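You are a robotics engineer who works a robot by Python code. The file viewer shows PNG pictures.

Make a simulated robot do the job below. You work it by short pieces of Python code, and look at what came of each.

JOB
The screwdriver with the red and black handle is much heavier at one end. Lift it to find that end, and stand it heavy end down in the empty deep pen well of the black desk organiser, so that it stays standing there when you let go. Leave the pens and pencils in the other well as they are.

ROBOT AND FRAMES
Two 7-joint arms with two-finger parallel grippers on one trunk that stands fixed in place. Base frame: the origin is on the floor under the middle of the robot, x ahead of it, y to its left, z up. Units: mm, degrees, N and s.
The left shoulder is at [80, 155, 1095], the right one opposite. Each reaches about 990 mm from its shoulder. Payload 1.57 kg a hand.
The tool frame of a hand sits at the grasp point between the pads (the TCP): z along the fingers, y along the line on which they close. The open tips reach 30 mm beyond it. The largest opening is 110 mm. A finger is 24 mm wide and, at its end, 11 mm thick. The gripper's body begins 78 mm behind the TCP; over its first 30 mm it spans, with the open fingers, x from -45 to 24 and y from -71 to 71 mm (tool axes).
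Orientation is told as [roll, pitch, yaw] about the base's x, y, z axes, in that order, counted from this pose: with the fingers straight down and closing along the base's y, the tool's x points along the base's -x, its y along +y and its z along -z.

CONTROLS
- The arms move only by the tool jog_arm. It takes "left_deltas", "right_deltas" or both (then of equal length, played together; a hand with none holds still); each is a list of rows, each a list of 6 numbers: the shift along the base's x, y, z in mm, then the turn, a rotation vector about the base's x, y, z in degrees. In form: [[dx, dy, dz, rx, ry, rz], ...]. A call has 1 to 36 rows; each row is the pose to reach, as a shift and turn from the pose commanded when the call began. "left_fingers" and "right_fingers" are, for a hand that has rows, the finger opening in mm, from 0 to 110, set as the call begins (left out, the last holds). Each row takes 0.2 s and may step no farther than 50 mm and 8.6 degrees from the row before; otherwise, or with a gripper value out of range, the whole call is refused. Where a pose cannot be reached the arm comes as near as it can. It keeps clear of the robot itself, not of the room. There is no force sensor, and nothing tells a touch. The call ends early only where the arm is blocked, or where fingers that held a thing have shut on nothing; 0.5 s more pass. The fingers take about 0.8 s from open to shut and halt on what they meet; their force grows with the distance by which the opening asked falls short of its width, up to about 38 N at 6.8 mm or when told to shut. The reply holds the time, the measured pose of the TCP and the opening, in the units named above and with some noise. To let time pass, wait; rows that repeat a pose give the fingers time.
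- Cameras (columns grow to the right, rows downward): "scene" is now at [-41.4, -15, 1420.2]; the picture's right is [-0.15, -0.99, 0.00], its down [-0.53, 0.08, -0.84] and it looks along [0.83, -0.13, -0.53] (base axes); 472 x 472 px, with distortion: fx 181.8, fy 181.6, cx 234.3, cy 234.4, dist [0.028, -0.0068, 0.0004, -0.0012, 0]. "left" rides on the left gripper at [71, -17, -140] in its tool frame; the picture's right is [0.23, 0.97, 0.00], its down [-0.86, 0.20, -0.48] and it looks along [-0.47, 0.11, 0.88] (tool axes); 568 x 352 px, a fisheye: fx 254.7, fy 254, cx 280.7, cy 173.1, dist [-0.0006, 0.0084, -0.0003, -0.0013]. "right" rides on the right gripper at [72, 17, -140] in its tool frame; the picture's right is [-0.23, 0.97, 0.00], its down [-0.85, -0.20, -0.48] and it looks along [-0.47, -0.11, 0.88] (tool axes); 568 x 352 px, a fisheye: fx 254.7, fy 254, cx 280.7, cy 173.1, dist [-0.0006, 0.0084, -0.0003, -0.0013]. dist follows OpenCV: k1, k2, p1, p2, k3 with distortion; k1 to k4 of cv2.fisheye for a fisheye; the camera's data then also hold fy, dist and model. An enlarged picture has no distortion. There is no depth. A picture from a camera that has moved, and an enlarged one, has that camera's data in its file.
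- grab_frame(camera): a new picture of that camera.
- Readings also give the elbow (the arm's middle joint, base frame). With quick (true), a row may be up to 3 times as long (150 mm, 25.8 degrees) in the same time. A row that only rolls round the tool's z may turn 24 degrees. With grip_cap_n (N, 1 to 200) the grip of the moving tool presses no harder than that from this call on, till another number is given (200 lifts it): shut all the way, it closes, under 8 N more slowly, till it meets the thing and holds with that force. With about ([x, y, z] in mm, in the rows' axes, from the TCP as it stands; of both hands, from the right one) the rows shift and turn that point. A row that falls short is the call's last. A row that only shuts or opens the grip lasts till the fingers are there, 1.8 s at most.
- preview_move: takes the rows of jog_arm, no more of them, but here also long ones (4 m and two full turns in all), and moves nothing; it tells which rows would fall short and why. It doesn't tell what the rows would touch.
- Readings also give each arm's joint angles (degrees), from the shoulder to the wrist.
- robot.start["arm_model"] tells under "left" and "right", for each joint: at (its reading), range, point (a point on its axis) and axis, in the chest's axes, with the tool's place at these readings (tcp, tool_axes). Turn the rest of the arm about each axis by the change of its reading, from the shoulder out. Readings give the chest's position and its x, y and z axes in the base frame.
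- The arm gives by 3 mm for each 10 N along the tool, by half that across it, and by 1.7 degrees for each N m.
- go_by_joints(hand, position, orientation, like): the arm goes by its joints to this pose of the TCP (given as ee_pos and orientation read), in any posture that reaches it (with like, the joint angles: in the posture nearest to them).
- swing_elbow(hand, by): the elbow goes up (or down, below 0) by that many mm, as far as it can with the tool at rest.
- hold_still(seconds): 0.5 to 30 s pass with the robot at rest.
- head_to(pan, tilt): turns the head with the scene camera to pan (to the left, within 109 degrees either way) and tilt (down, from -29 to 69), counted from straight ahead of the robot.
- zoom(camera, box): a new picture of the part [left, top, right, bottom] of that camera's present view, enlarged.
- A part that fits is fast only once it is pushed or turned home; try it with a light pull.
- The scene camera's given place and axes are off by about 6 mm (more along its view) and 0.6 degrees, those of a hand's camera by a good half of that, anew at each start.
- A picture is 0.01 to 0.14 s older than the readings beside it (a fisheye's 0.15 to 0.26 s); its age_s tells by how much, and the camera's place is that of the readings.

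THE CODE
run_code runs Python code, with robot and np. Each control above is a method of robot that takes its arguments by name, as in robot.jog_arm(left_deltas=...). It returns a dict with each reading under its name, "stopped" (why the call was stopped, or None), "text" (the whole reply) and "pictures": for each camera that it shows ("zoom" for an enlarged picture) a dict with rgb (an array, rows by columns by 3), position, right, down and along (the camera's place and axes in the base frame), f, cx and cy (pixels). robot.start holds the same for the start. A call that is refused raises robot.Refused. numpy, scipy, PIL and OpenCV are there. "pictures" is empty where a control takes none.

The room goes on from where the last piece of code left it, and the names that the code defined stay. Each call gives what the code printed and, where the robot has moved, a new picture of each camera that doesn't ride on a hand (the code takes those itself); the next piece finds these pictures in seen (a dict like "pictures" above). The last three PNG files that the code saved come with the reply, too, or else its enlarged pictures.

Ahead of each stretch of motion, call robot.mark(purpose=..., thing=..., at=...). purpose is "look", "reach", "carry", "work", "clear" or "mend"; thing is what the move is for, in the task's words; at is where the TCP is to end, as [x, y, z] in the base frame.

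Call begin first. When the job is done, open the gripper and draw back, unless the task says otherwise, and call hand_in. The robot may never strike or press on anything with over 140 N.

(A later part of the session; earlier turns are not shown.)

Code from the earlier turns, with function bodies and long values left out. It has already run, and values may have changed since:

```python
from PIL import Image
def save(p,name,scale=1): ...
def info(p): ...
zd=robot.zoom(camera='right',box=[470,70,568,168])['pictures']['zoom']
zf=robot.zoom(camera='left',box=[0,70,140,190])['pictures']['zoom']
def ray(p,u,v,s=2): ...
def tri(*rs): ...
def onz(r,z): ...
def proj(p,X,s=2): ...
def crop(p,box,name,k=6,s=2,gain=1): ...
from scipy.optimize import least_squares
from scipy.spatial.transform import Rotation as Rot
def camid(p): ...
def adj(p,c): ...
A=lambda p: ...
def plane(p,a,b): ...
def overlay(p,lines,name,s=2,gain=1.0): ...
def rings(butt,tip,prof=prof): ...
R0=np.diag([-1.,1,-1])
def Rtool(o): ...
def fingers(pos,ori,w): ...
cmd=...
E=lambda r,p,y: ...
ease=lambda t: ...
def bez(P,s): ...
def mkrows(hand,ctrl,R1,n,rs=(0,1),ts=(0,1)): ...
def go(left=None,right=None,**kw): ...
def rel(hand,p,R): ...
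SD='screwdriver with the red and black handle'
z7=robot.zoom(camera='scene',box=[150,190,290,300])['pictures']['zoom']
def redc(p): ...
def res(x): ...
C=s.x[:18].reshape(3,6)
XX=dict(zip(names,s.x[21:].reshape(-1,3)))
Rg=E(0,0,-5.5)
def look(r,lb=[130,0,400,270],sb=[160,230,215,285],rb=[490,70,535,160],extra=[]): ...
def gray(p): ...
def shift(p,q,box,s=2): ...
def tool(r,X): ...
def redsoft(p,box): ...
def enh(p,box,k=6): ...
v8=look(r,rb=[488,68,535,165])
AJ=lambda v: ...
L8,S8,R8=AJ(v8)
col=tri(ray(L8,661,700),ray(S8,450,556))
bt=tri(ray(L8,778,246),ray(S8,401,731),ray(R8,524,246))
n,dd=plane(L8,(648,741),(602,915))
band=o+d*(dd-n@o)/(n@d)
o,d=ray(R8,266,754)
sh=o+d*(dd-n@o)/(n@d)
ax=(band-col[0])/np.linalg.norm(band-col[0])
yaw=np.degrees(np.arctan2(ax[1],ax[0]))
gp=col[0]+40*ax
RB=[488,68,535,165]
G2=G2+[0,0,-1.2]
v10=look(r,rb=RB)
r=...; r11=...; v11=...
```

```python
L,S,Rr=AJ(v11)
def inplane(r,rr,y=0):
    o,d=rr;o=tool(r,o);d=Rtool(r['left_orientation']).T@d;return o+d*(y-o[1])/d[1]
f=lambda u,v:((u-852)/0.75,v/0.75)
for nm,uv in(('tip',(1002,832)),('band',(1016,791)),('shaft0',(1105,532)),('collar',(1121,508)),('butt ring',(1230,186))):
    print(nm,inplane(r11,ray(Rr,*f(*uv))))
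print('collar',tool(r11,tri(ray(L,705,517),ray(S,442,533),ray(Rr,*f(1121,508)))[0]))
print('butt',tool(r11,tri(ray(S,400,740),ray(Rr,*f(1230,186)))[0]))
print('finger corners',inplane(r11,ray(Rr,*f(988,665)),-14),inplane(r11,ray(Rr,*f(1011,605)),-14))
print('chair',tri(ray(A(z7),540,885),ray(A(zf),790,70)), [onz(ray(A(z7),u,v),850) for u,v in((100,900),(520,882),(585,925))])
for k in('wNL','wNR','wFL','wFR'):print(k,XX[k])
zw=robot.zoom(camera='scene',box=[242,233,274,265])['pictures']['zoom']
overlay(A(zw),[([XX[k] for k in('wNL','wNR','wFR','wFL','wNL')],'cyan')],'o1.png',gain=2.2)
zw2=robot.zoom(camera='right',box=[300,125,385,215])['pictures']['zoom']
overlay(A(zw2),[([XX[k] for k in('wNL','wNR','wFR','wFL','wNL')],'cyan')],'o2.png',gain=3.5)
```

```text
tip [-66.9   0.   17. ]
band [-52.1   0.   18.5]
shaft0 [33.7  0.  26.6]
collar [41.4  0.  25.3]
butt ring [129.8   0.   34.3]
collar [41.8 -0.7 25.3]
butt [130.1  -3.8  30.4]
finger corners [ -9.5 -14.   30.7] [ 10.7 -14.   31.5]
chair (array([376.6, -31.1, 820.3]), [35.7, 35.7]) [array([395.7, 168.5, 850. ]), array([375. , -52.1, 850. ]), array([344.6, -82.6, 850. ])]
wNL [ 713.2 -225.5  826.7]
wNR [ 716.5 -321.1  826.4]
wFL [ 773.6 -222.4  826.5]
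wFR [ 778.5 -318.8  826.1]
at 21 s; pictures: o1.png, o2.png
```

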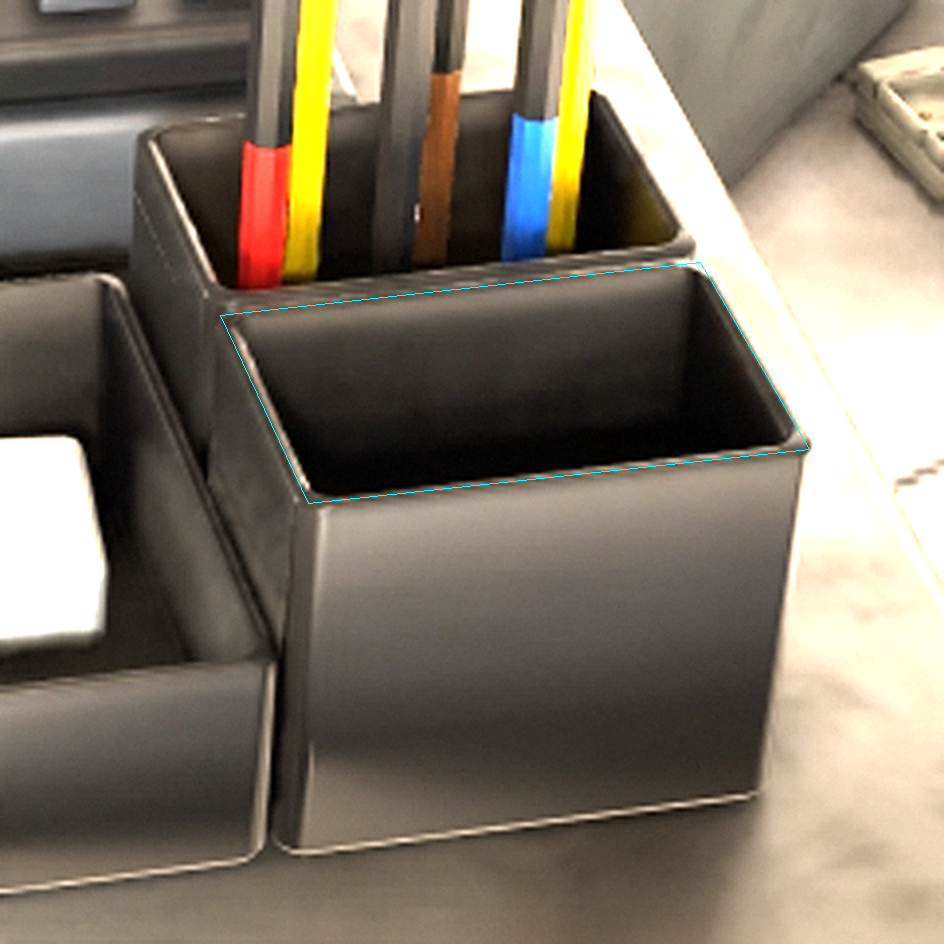

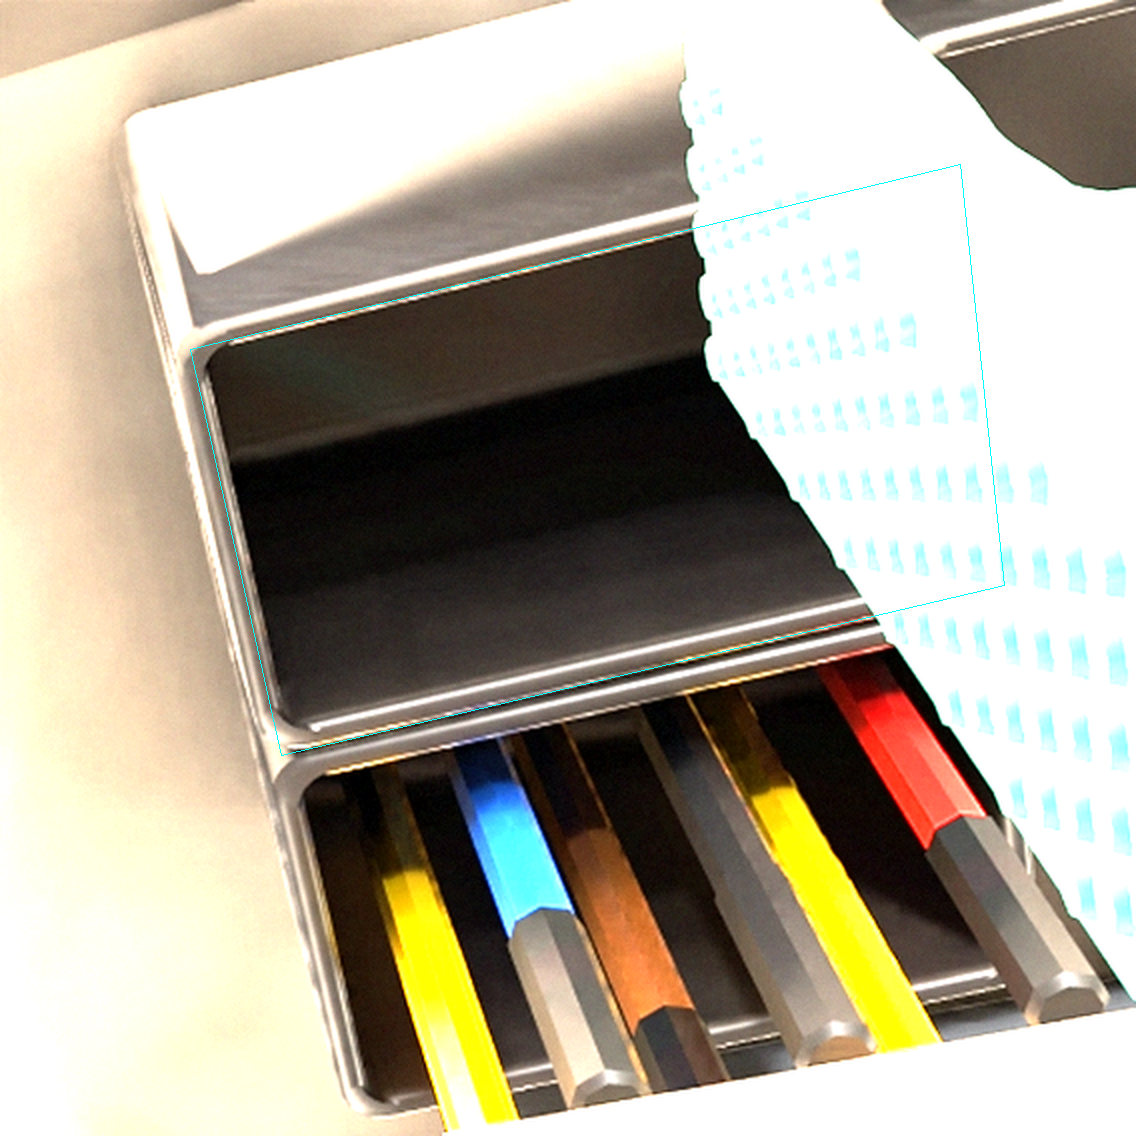

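```python
tipT=np.array([-67,0.5,17.5]); buttT=np.array([137.5,-2.8,31.5])
def target(butt,up,yaw=0):
    a=(tipT-buttT)/np.linalg.norm(tipT-buttT); up=np.array(up,float)/np.linalg.norm(up)
    Rb=E(0,-90,yaw); cur=Rb.apply(R0@a); v=np.cross(cur,up)
    R=Rot.from_rotvec(v/np.linalg.norm(v)*np.arcsin(np.linalg.norm(v)))*Rb
    return np.array(butt)-R.apply(R0@buttT),R
UP=[-0.1,0.1,1]
Pa,Ra=target([744,-256,848],UP,-5); Pf,Rf=target([741,-250.5,745],UP,-5)
print(Pa,Pf,Ra.apply(R0@[0,0,1]).tolist())
rowsL=mkrows('left',[[785,131,920],[725,60,1010],[706,-200,1015],Pa],Ra,28,rs=(0.12,0.95))
PRk=np.array([650,-545,1010.])
rowsR=mkrows('right',[PRk],cmd['right'][1],28,ts=(0,0.5))
p0,Rc=cmd['left']
for rw in rowsL:
    R=Rot.from_rotvec(rw[3:],degrees=True)*Rc;P=p0+rw[:3]
    print(P,'butt',P+R.apply(R0@buttT),'tip',P+R.apply(R0@tipT),'wrist',P+R.apply(R0@[0,0,-243]))
a=np.array([[0]*6]+rowsL);print(np.linalg.norm(np.diff(a[:,:3],axis=0),axis=1).max(),np.linalg.norm(np.diff(a[:,3:],axis=0),axis=1).max())
print(robot.preview_move(left_deltas=rowsL+[rel('left',Pf,Rf),rel('left',Pf+[-60,0,30],Rf)],right_deltas=rowsR+[rowsR[-1]]*2)['text'])
print('final wrist',Pf+Rf.apply(R0@[0,0,-243]),'cam',Pf+Rf.apply(R0@[100,-17,-140]))
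Wf=Pf+Rf.apply(R0@[0,0,-243])
box=[([Wf+[70*np.cos(q),70*np.sin(q),dz] for q in np.linspace(0,6.3,40)],c) for dz,c in((0,'cyan'),(-70,'red'))]
overlay(A(zf),box,'o1.png');overlay(A(zd),box,'o2.png');overlay(A(z7),box,'o3.png')
```

```text
[ 708.4 -239.8  983.6] [ 705.4 -234.3  880.6] [0.9951526798452428, -0.09003912227294882, 0.03954870740174249]
[792.2 131.  788.1] butt [655.1 141.4 756.6] tip [859.  125.1 770.6] wrist [ 792.2  131.  1031.1]
[791.9 130.9 793.1] butt [654.8 141.3 761.6] tip [858.7 125.  775.6] wrist [ 791.9  130.9 1036.1]
[791.3 130.6 801.2] butt [654.1 141.  769.7] tip [858.  124.7 783.7] wrist [ 791.3  130.6 1044.2]
[790.2 129.9 812.2] butt [653.1 140.3 780.3] tip [856.9 124.  794.9] wrist [ 789.4  130.  1055.2]
[788.4 128.3 825.7] butt [651.9 138.5 791.5] tip [855.5 122.4 809.6] wrist [ 783.7  128.9 1068.7]
[785.8 125.4 841.4] butt [650.5 135.3 803. ] tip [853.4 119.5 827.3] wrist [ 773.6  127.  1084.1]
[782.4 120.6 858.6] butt [648.8 130.  814.1] tip [850.5 114.8 847.5] wrist [ 759.4  123.6 1100.5]
[778.  113.4 876.7] butt [647.1 122.2 824.6] tip [846.6 107.6 869.7] wrist [ 741.2  118.1 1116.9]
[772.6 103.2 895.3] butt [645.7 111.1 834.2] tip [841.6  97.6 893. ] wrist [ 719.3  109.9 1132.3]
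[766.5  89.5 913.5] butt [644.8  96.4 842.5] tip [835.4  84.1 916.8] wrist [ 694.5   98.5 1145.4]
[759.7  72.1 930.9] butt [644.8  77.7 849.3] tip [828.1  67.  940.4] wrist [ 667.4   83.5 1155.4]
[752.6  50.9 946.9] butt [646.   55.  854.6] tip [819.8  46.2 963. ] wrist [ 639.1   64.7 1161.4]
[745.4  26.2 961.1] butt [648.7  28.5 858.4] tip [810.6  22.  983.9] wrist [ 610.7   42.2 1162.7]
[738.4  -1.6 973.1] butt [653.1  -1.1 860.7] tip [ 800.9   -5.1 1002.8] wrist [ 583.1   16.6 1159.1]
[731.9 -31.4 982.8] butt [659.2 -32.9 861.9] tip [ 790.9  -34.3 1019. ] wrist [ 557.5  -11.5 1150.8]
[726.1 -62.4 990.1] butt [666.8 -65.9 862.1] tip [ 780.8  -64.4 1032.4] wrist [ 534.5  -41.  1138. ]
[721.1 -93.2 995. ] butt [675.6 -98.7 861.5] tip [ 771.1  -94.4 1042.9] wrist [ 515.   -70.7 1121.7]
[ 717.  -122.6  997.8] butt [ 685.4 -130.1  860.5] tip [ 761.9 -123.  1050.6] wrist [ 499.   -99.4 1102.6]
[ 713.9 -149.6  998.8] butt [ 695.5 -158.9  859.2] tip [ 753.4 -149.1 1055.6] wrist [ 486.7 -126.1 1081.9]
[ 711.5 -173.3  998.3] butt [ 705.6 -184.2  857.8] tip [ 745.9 -172.  1058.4] wrist [ 477.9 -149.7 1060.8]
[ 710.  -193.   996.7] butt [ 715.2 -205.5  856.3] tip [ 739.5 -191.  1059.3] wrist [ 472.  -169.6 1040.3]
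[ 709.  -208.8  994.4] butt [ 723.9 -222.4  854.8] tip [ 734.2 -206.1 1058.9] wrist [ 468.6 -185.7 1021.4]
[ 708.5 -220.5  991.8] butt [ 731.3 -235.2  853.4] tip [ 729.9 -217.3 1057.6] wrist [ 466.9 -197.8 1004.9]
[ 708.3 -228.9  989.2] butt [ 737.2 -244.3  852. ] tip [ 726.8 -225.2 1055.9] wrist [ 466.3 -206.5  991.6]
[ 708.3 -234.3  986.9] butt [ 741.3 -250.2  850.7] tip [ 724.8 -230.4 1054.1] wrist [ 466.3 -212.2  981.9]
[ 708.3 -237.6  985.1] butt [ 743.5 -253.8  849.4] tip [ 723.8 -233.5 1052.5] wrist [ 466.5 -215.7  976.1]
[ 708.4 -239.3  984. ] butt [ 744.  -255.5  848.4] tip [ 723.7 -235.2 1051.4] wrist [ 466.6 -217.4  974.3]
[ 708.4 -239.8  983.6] butt [ 744. -256.  848.] tip [ 723.7 -235.7 1051. ] wrist [ 466.6 -217.9  974. ]
32.31180279888548 6.224338429966385
every row is in reach
final wrist [ 463.6 -212.4  871. ] cam [ 567.8 -246.3  776.6]
at 21 s; pictures: scene, o1.png, o2.png, o3.png
```

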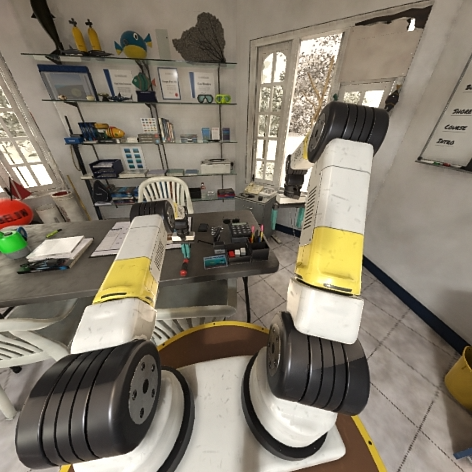

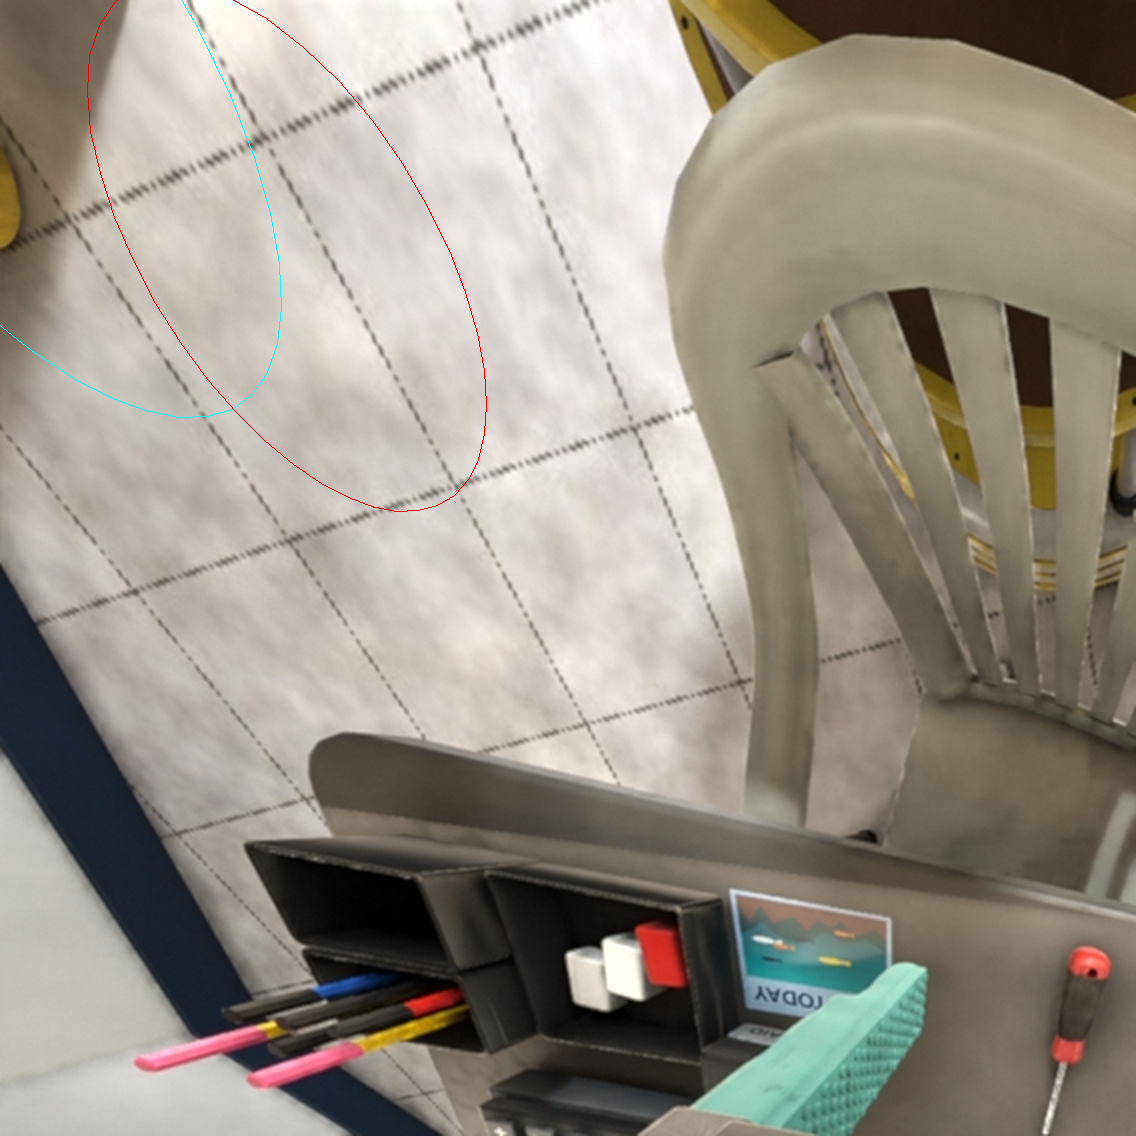

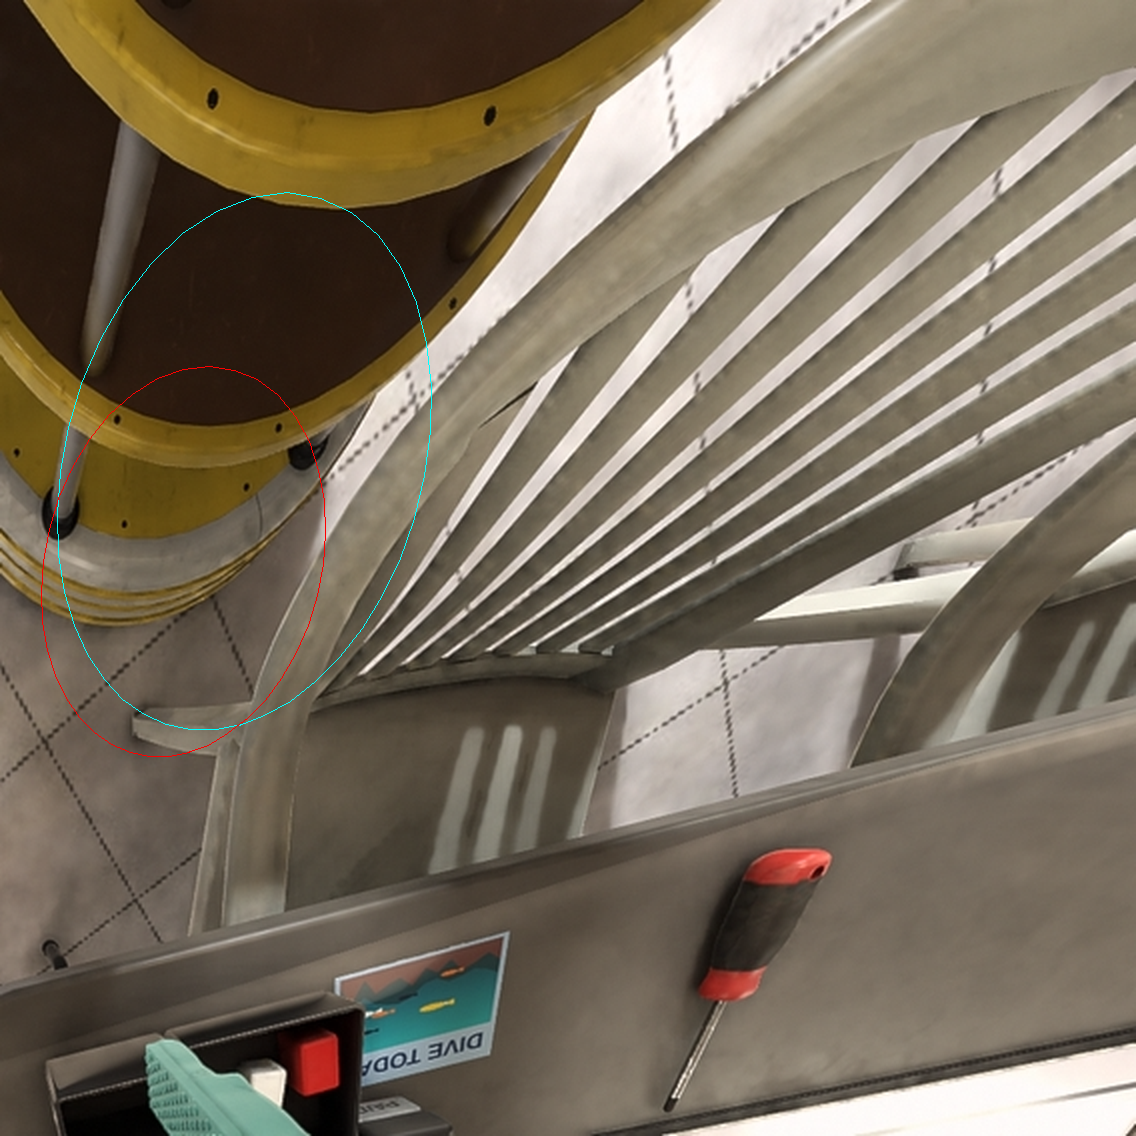

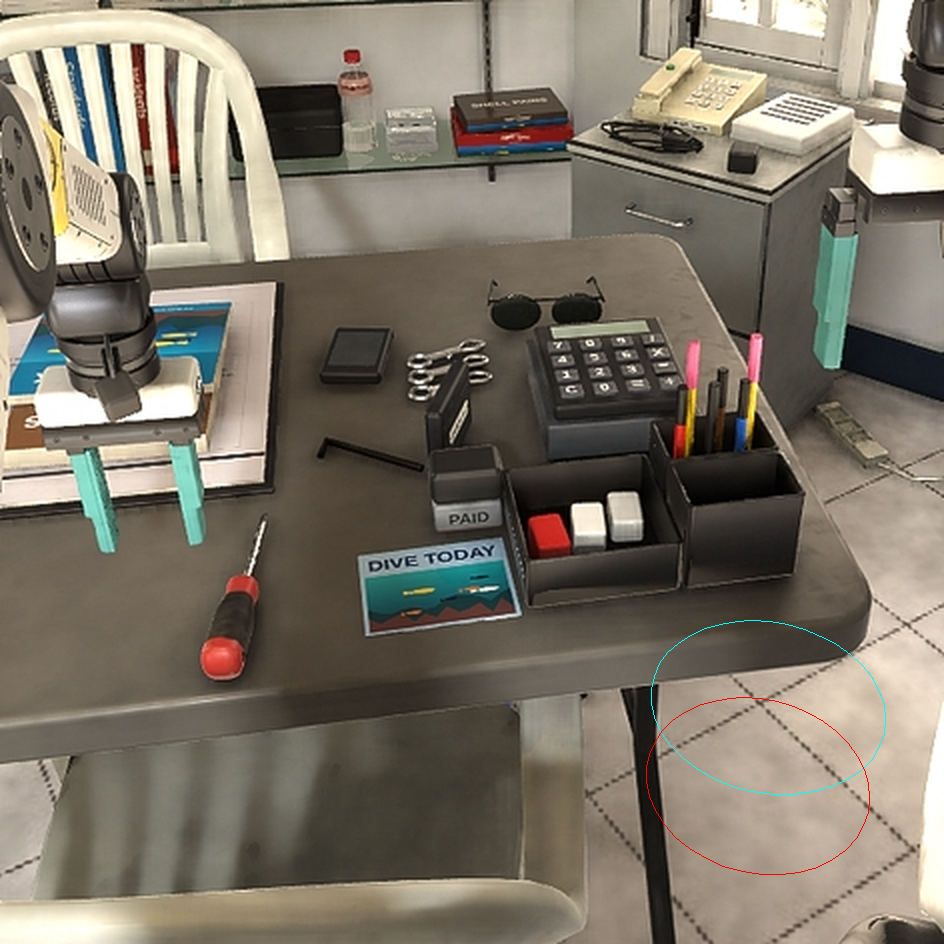

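```python
robot.mark(purpose='carry',thing=SD+' to the empty deep pen well',at=Pa.tolist())
r=go(left=[[0]*6],left_fingers=0,grip_cap_n=25)
zz=robot.zoom(camera='left',box=[130,0,400,270])['pictures']['zoom']
a,b=redsoft(v11[0],[620,390,800,580]),redsoft(zz,[620,390,800,580]);print(a,b)
assert 3<r['left_grip_width']<7 and np.linalg.norm(np.array(a[:2])-b[:2])<15
r=go(left=rowsL,right=rowsR);r12=r
save(robot.grab_frame(camera='left')['pictures']['left'],'o1.png',2);save(robot.grab_frame(camera='right')['pictures']['right'],'o2.png',2)
s12=robot.zoom(camera='scene',box=[215,180,305,270])['pictures']['zoom'];save(s12,'o3.png',2)
```

```text
clock: 22.4
left_ee_pos: [791.6, 129.8, 786.9]
left_orientation: [0.0, 0.1, -5.6]
left_grip_width: 5.2
left_joint angles: [-3.2, 73.5, -5.5, 46.5, -4.4, 60.3, -1.8]
left_elbow: [466.3, 151.1, 1170.8]
right_ee_pos: [635.5, -352.1, 1031.2]
right_orientation: [0.1, 0.1, 0.0]
right_grip_width: 110.0
right_joint angles: [16.6, 31.9, -0.2, 81.3, -9.6, 64.3, -12.8]
right_elbow: [311.2, -272.3, 1390.4]
left joints allow a turn about the tool's z of: [180.0, -190.0]
chest position: [83.4, -0.4, 1094.8]
chest axes: [[1.0, 0.0, -0.0042], [0.0, 1.0, 0.0006], [0.0042, -0.0006, 1.0]]
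head pan, tilt: [-8.8, 32.1]
[709.26, 488.73, 4007.3] [709.19, 488.41, 4005.6]
clock: 29.4
left_ee_pos: [706.5, -240.7, 984.7]
left_orientation: [-120.0, -85.3, 114.7]
left_grip_width: 5.2
left_joint angles: [-64.5, 68.9, -30.1, 97.9, 49.4, -60.5, 1.8]
left_elbow: [258.3, -156.7, 1257.8]
right_ee_pos: [648.7, -544.0, 1010.1]
right_orientation: [0.1, 0.1, 0.0]
right_grip_width: 110.0
right_joint angles: [31.9, 48.3, -0.9, 49.9, -7.2, 76.9, -31.1]
right_elbow: [349.7, -358.2, 1297.5]
left joints allow a turn about the tool's z of: [0.0, -270.0]
right joints allow a turn about the tool's z of: [30.0, -150.0]
chest position: [84.4, -2.6, 1094.8]
chest axes: [[1.0, 0.0, -0.0035], [0.0, 1.0, 0.0022], [0.0035, -0.0022, 1.0]]
head pan, tilt: [-8.8, 32.1]
at 29 s; pictures: scene, o1.png, o2.png, o3.png
```

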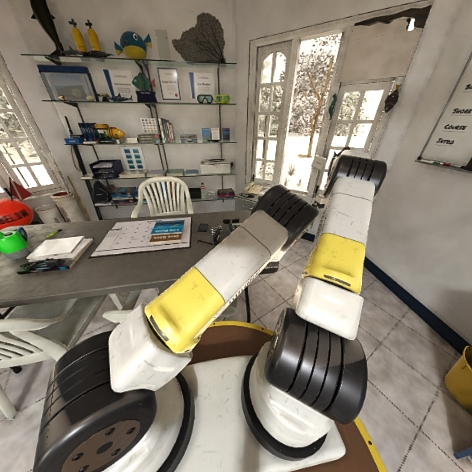

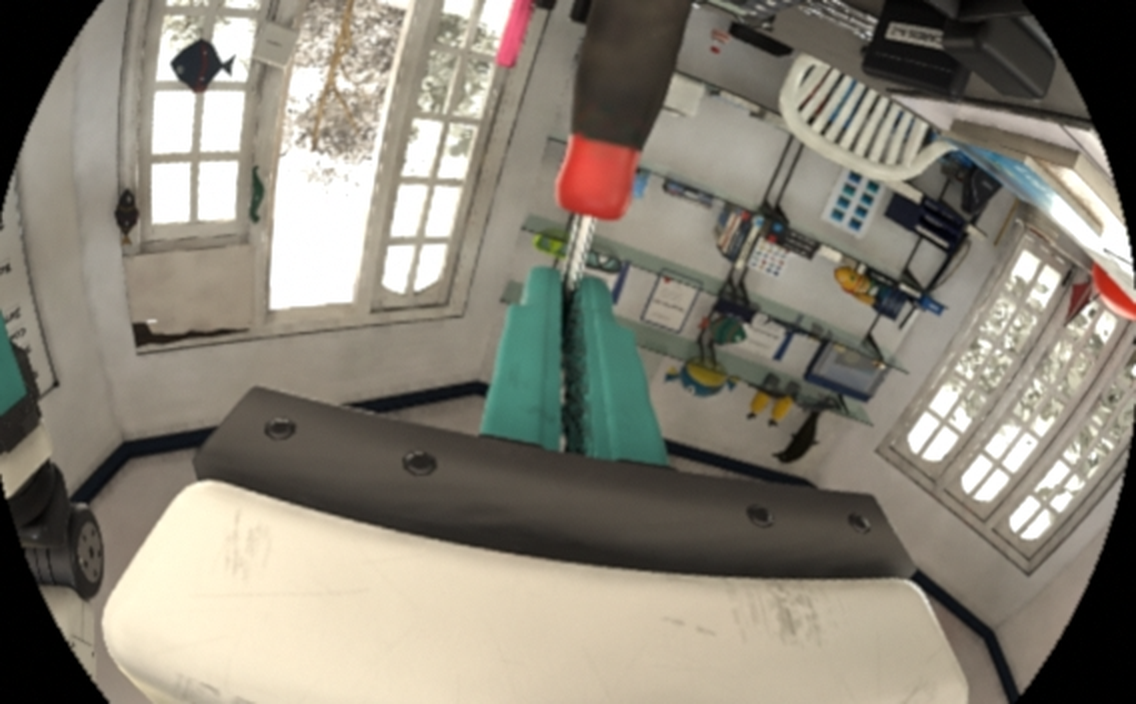

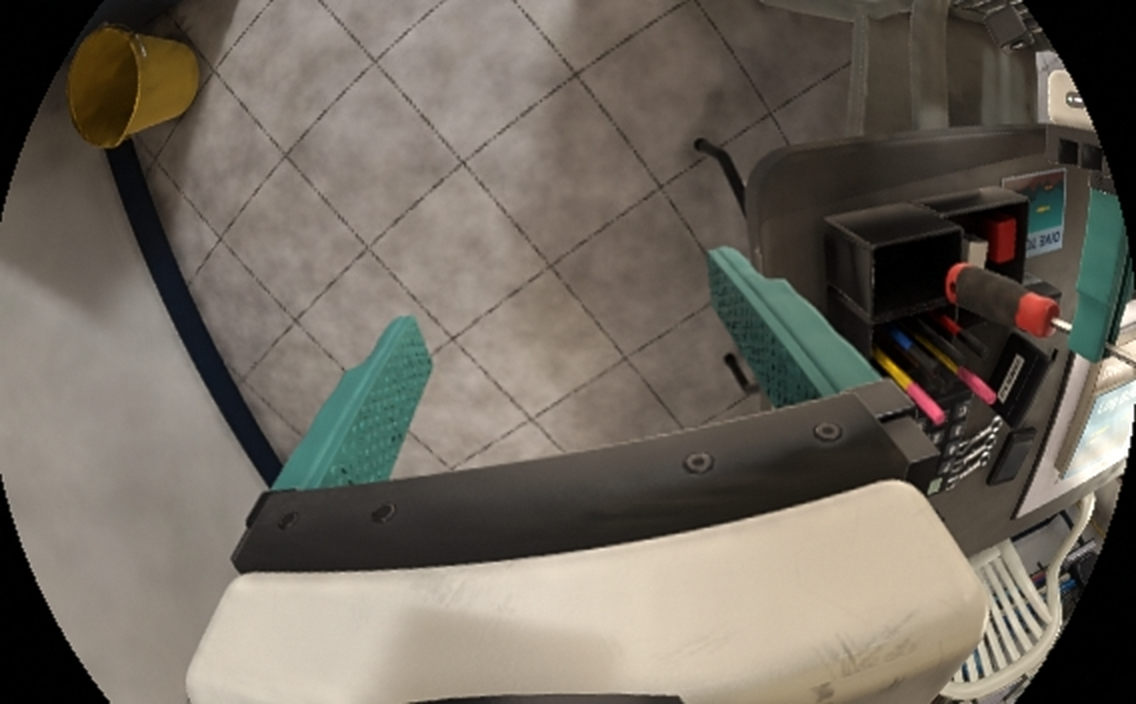

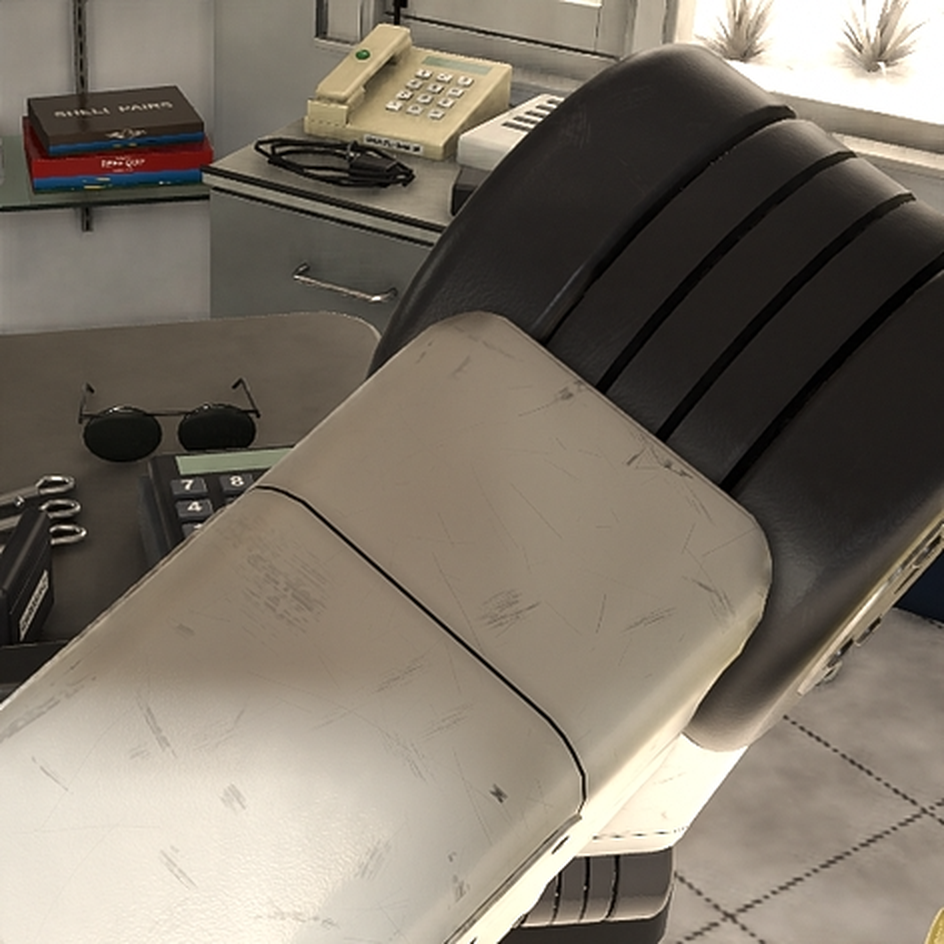

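```python
prof2=[(0,4),(3,12),(8,15.5),(30,15.8),(52,16.3),(68,14),(82,11.5),(95,12.8),(102,9),(104,3),(189,3),(204,1)]
def adjL(p,r):
    Rrel=E(*r['left_orientation']); c=np.r_[Rrel.apply(C[1][:3]),Rrel.apply(C[1][3:])]; return adj(p,c)
inner=[np.array(q) for q in([715.3,-227.5,826.5],[718.8,-319,826.5],[775.5,-317,826.5],[772,-225,826.5])]
def model(r):
    P=np.array(r['left_ee_pos']);R=Rtool(r['left_orientation']);b=P+R@buttT;t=P+R@tipT;print('butt',b,'tip',t)
    return rings(b,t,prof2)+[(inner+inner[:1],'yellow')]+fingers(P,r['left_orientation'],r['left_grip_width'])
q1=robot.zoom(camera='right',box=[405,90,530,190])['pictures']['zoom']
q2=robot.zoom(camera='left',box=[150,0,460,130])['pictures']['zoom']
q3=robot.zoom(camera='right',box=[425,100,505,175])['pictures']['zoom']
M=model(r12)
overlay(adj(q1,C[2]),M,'o1.png',gain=1.8);overlay(adjL(q2,r12),M,'o2.png',gain=1.5);overlay(adj(q3,C[2]),M,'o3.png',gain=2.2)
```

```text
butt [ 742.3 -256.6  849.2] tip [ 721.7 -236.8 1052.2]
at 29 s; pictures: o1.png, o2.png, o3.png
```

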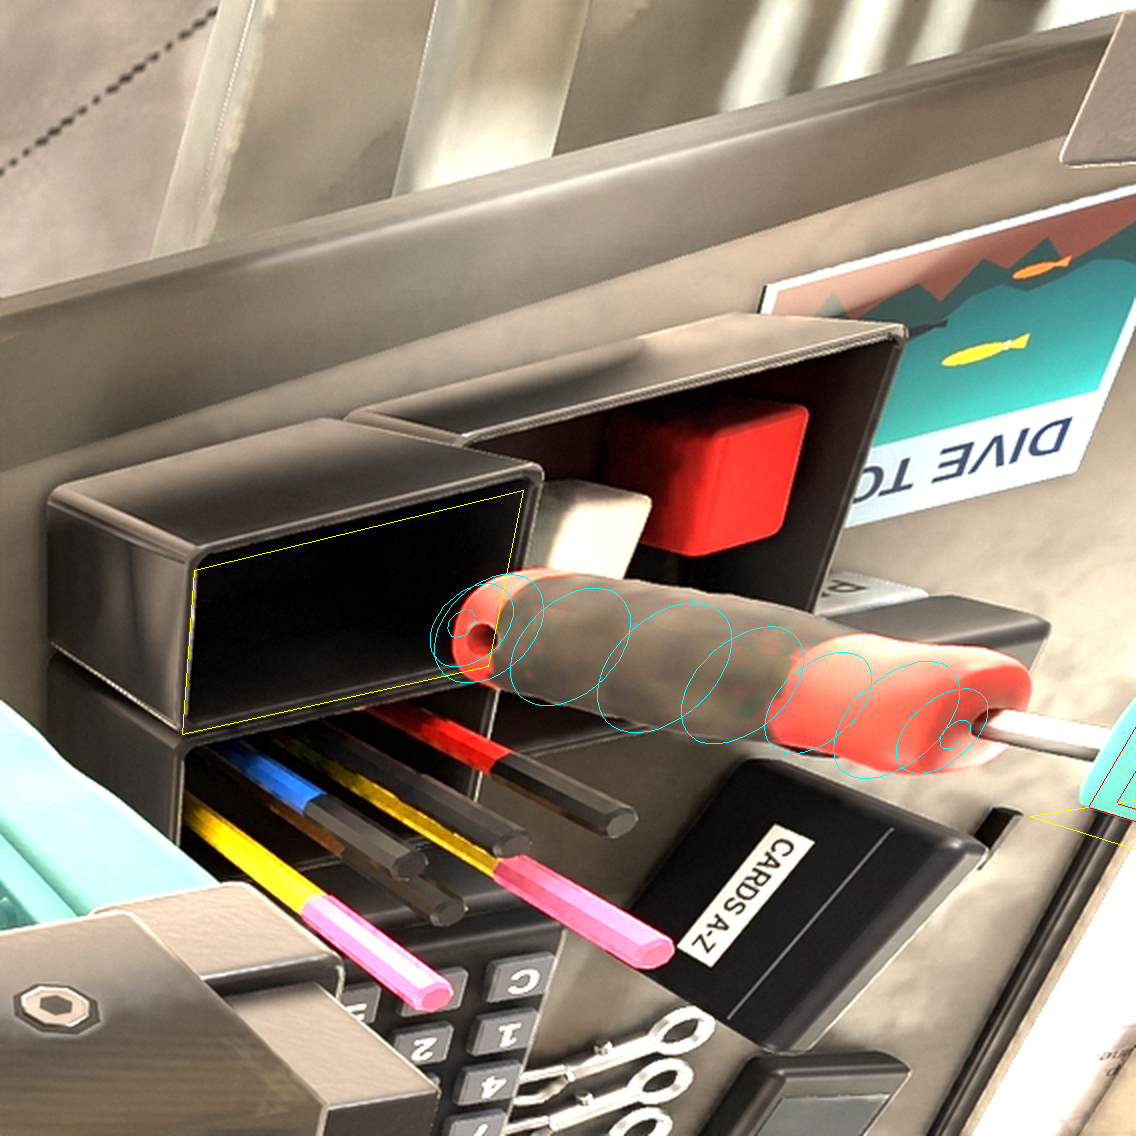

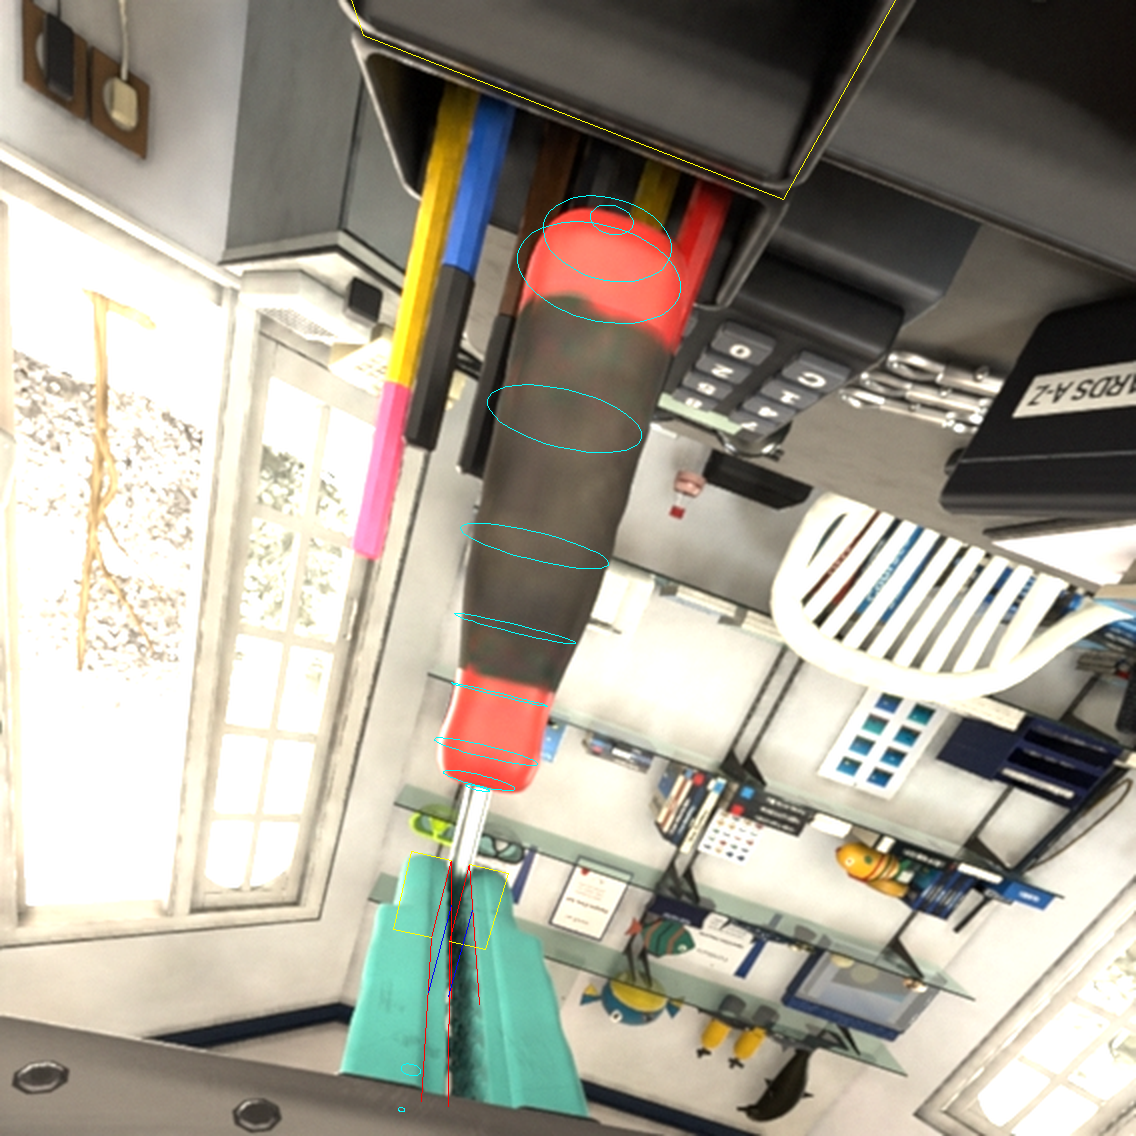

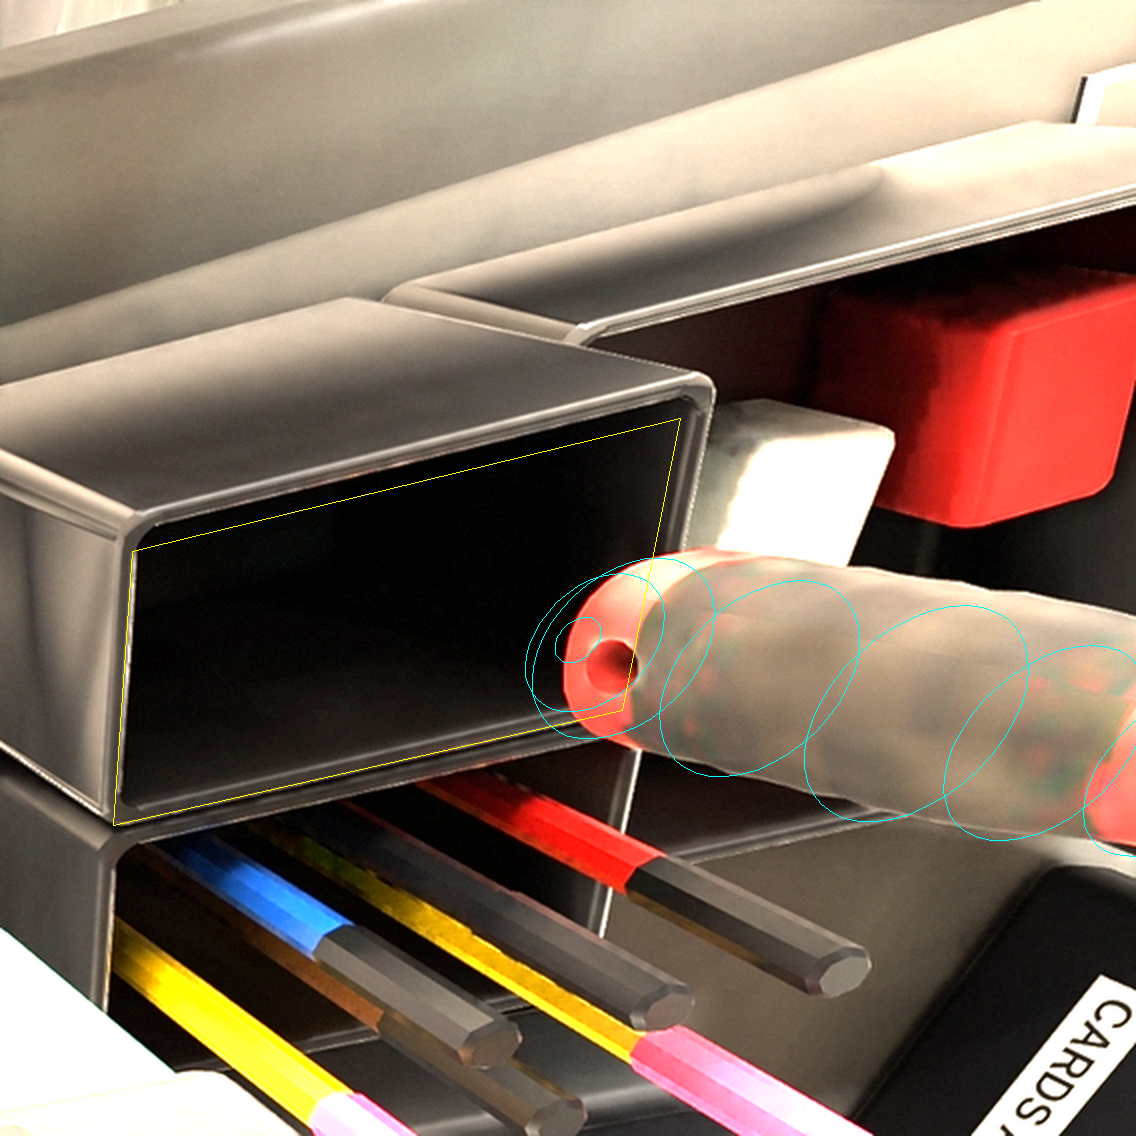

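```python
Lq=adjL(q2,r12)
def fit(c):
    Q1=adj(q1,C[2]+np.r_[c,0,0,0]);Q3=adj(q3,C[2]+np.r_[c,0,0,0]);rr=list(c/4)
    for a,b in((ray(Lq,367,553),ray(Q1,433,995)),(ray(Lq,419,444),ray(Q1,409,864)),(ray(Lq,362,30),ray(Q3,122,810)),(ray(Lq,783,196),ray(Q3,632,697)),(ray(Lq,478,785),ray(Q1,986,722))):
        n=np.cross(a[1],b[1]);rr.append((a[0]-b[0])@n/np.linalg.norm(n))
    o,d=ray(Q1,986,722);X=np.array(r12['left_ee_pos'])+Rtool(r12['left_orientation'])@[34,-0.3,26];rr+=list(np.cross(X-o,d)/1.5)
    return np.array(rr)
s=least_squares(fit,np.zeros(3));cR=C[2]+np.r_[s.x,0,0,0];print(s.x,s.fun)
Q1=adj(q1,cR);Q3=adj(q3,cR)
FRi=tri(ray(Lq,362,30),ray(Q3,122,810));FLi=tri(ray(Lq,783,196),ray(Q3,632,697));zr=(FRi[0][2]+FLi[0][2])/2
print('FR',FRi,'FL',FLi,'NR',onz(ray(Q3,137,528),zr),'NL',onz(ray(Q3,697,393),zr))
print('butt ring',tri(ray(Lq,604,277),ray(Q3,660,645)),'shaft0',tri(ray(Lq,478,785),ray(Q1,986,722)),'pink2',tri(ray(Lq,367,553),ray(Q1,433,995)))
overlay(Q1,M,'o1.png',gain=1.8)
```

```text
[ 4.6 -2.  -2. ] [ 1.2 -0.5 -0.5 -0.6 -0.8  0.4  1.2 -0.3 -0.1  0.1  0. ]
FR (array([ 776.7, -317.9,  825.2]), [0.2, 0.2]) FL (array([ 774.2, -225.5,  824.8]), [0.6, 0.6]) NR [ 718.8 -321.   825. ] NL [ 715.6 -228.3  825. ]
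butt ring (array([ 745.2, -254.3,  856.2]), [0.9, 0.9]) shaft0 (array([ 733.2, -246.5,  951.9]), [0.2, 0.2]) pink2 (array([ 820. , -303.8,  914.3]), [0.3, 0.3])
at 29 s; pictures: o1.png
```

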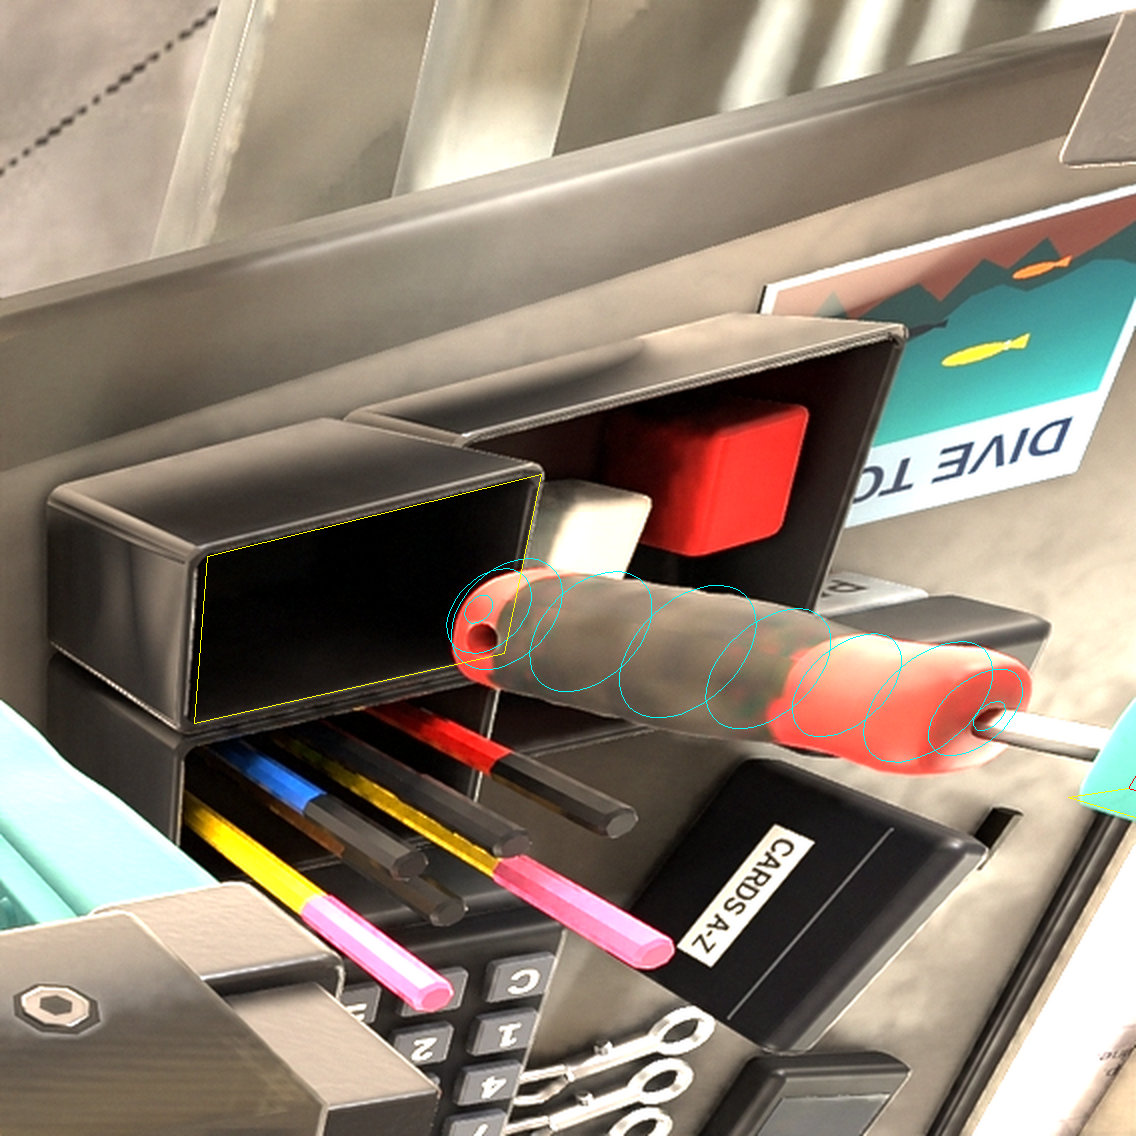

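```python
p0=cmd['left'][0].copy(); Pf=p0+[-3.5,4,-105.5]
rows=mkrows('left',[p0+[-1,0,-55],Pf],cmd['left'][1],13)
print(robot.preview_move(left_deltas=rows)['text'])
k0=robot.zoom(camera='left',box=[130,0,400,270])['pictures']['zoom']
robot.mark(purpose='carry',thing=SD+' into the empty deep pen well',at=Pf.tolist())
r=go(left=rows,grip_cap_n=8);r13=r
k1=robot.zoom(camera='left',box=[130,0,400,270])['pictures']['zoom']
print(redsoft(k0,[620,390,800,580]),redsoft(k1,[620,390,800,580]))
q4=robot.zoom(camera='right',box=[405,90,530,190])['pictures']['zoom']
M=model(r13)
overlay(adjL(k1,r13),[],'o1.png',gain=1.4);overlay(adj(q4,cR),[],'o2.png',gain=1.8)
print('organiser shift',shift(q1,q4,[30,440,260,740]))
```

```text
every row is in reach
clock: 32.3
left_ee_pos: [703.1, -236.5, 879.7]
left_orientation: [-119.4, -85.4, 113.9]
left_grip_width: 5.4
left_joint angles: [-59.0, 80.4, -23.8, 91.5, 49.6, -68.0, 3.6]
left_elbow: [296.0, -163.6, 1177.9]
right_ee_pos: [648.9, -544.2, 1009.9]
right_orientation: [0.1, 0.1, 0.0]
right_grip_width: 110.0
right_joint angles: [31.9, 48.3, -0.9, 49.8, -7.2, 76.9, -31.1]
right_elbow: [349.7, -358.2, 1297.5]
left joints allow a turn about the tool's z of: [0.0, -250.0]
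chest position: [84.6, -2.6, 1094.8]
chest axes: [[1.0, 0.0, -0.0036], [0.0, 1.0, 0.0022], [0.0036, -0.0022, 1.0]]
head pan, tilt: [-8.8, 32.1]
[708.59, 487.96, 3891.93] [700.25, 503.74, 3399.37]
butt [ 738.6 -252.3  744.1] tip [ 718.4 -232.7  947.1]
organiser shift (-2.98, 1.8, 0.983)
at 32 s; pictures: scene, o1.png, o2.png
```

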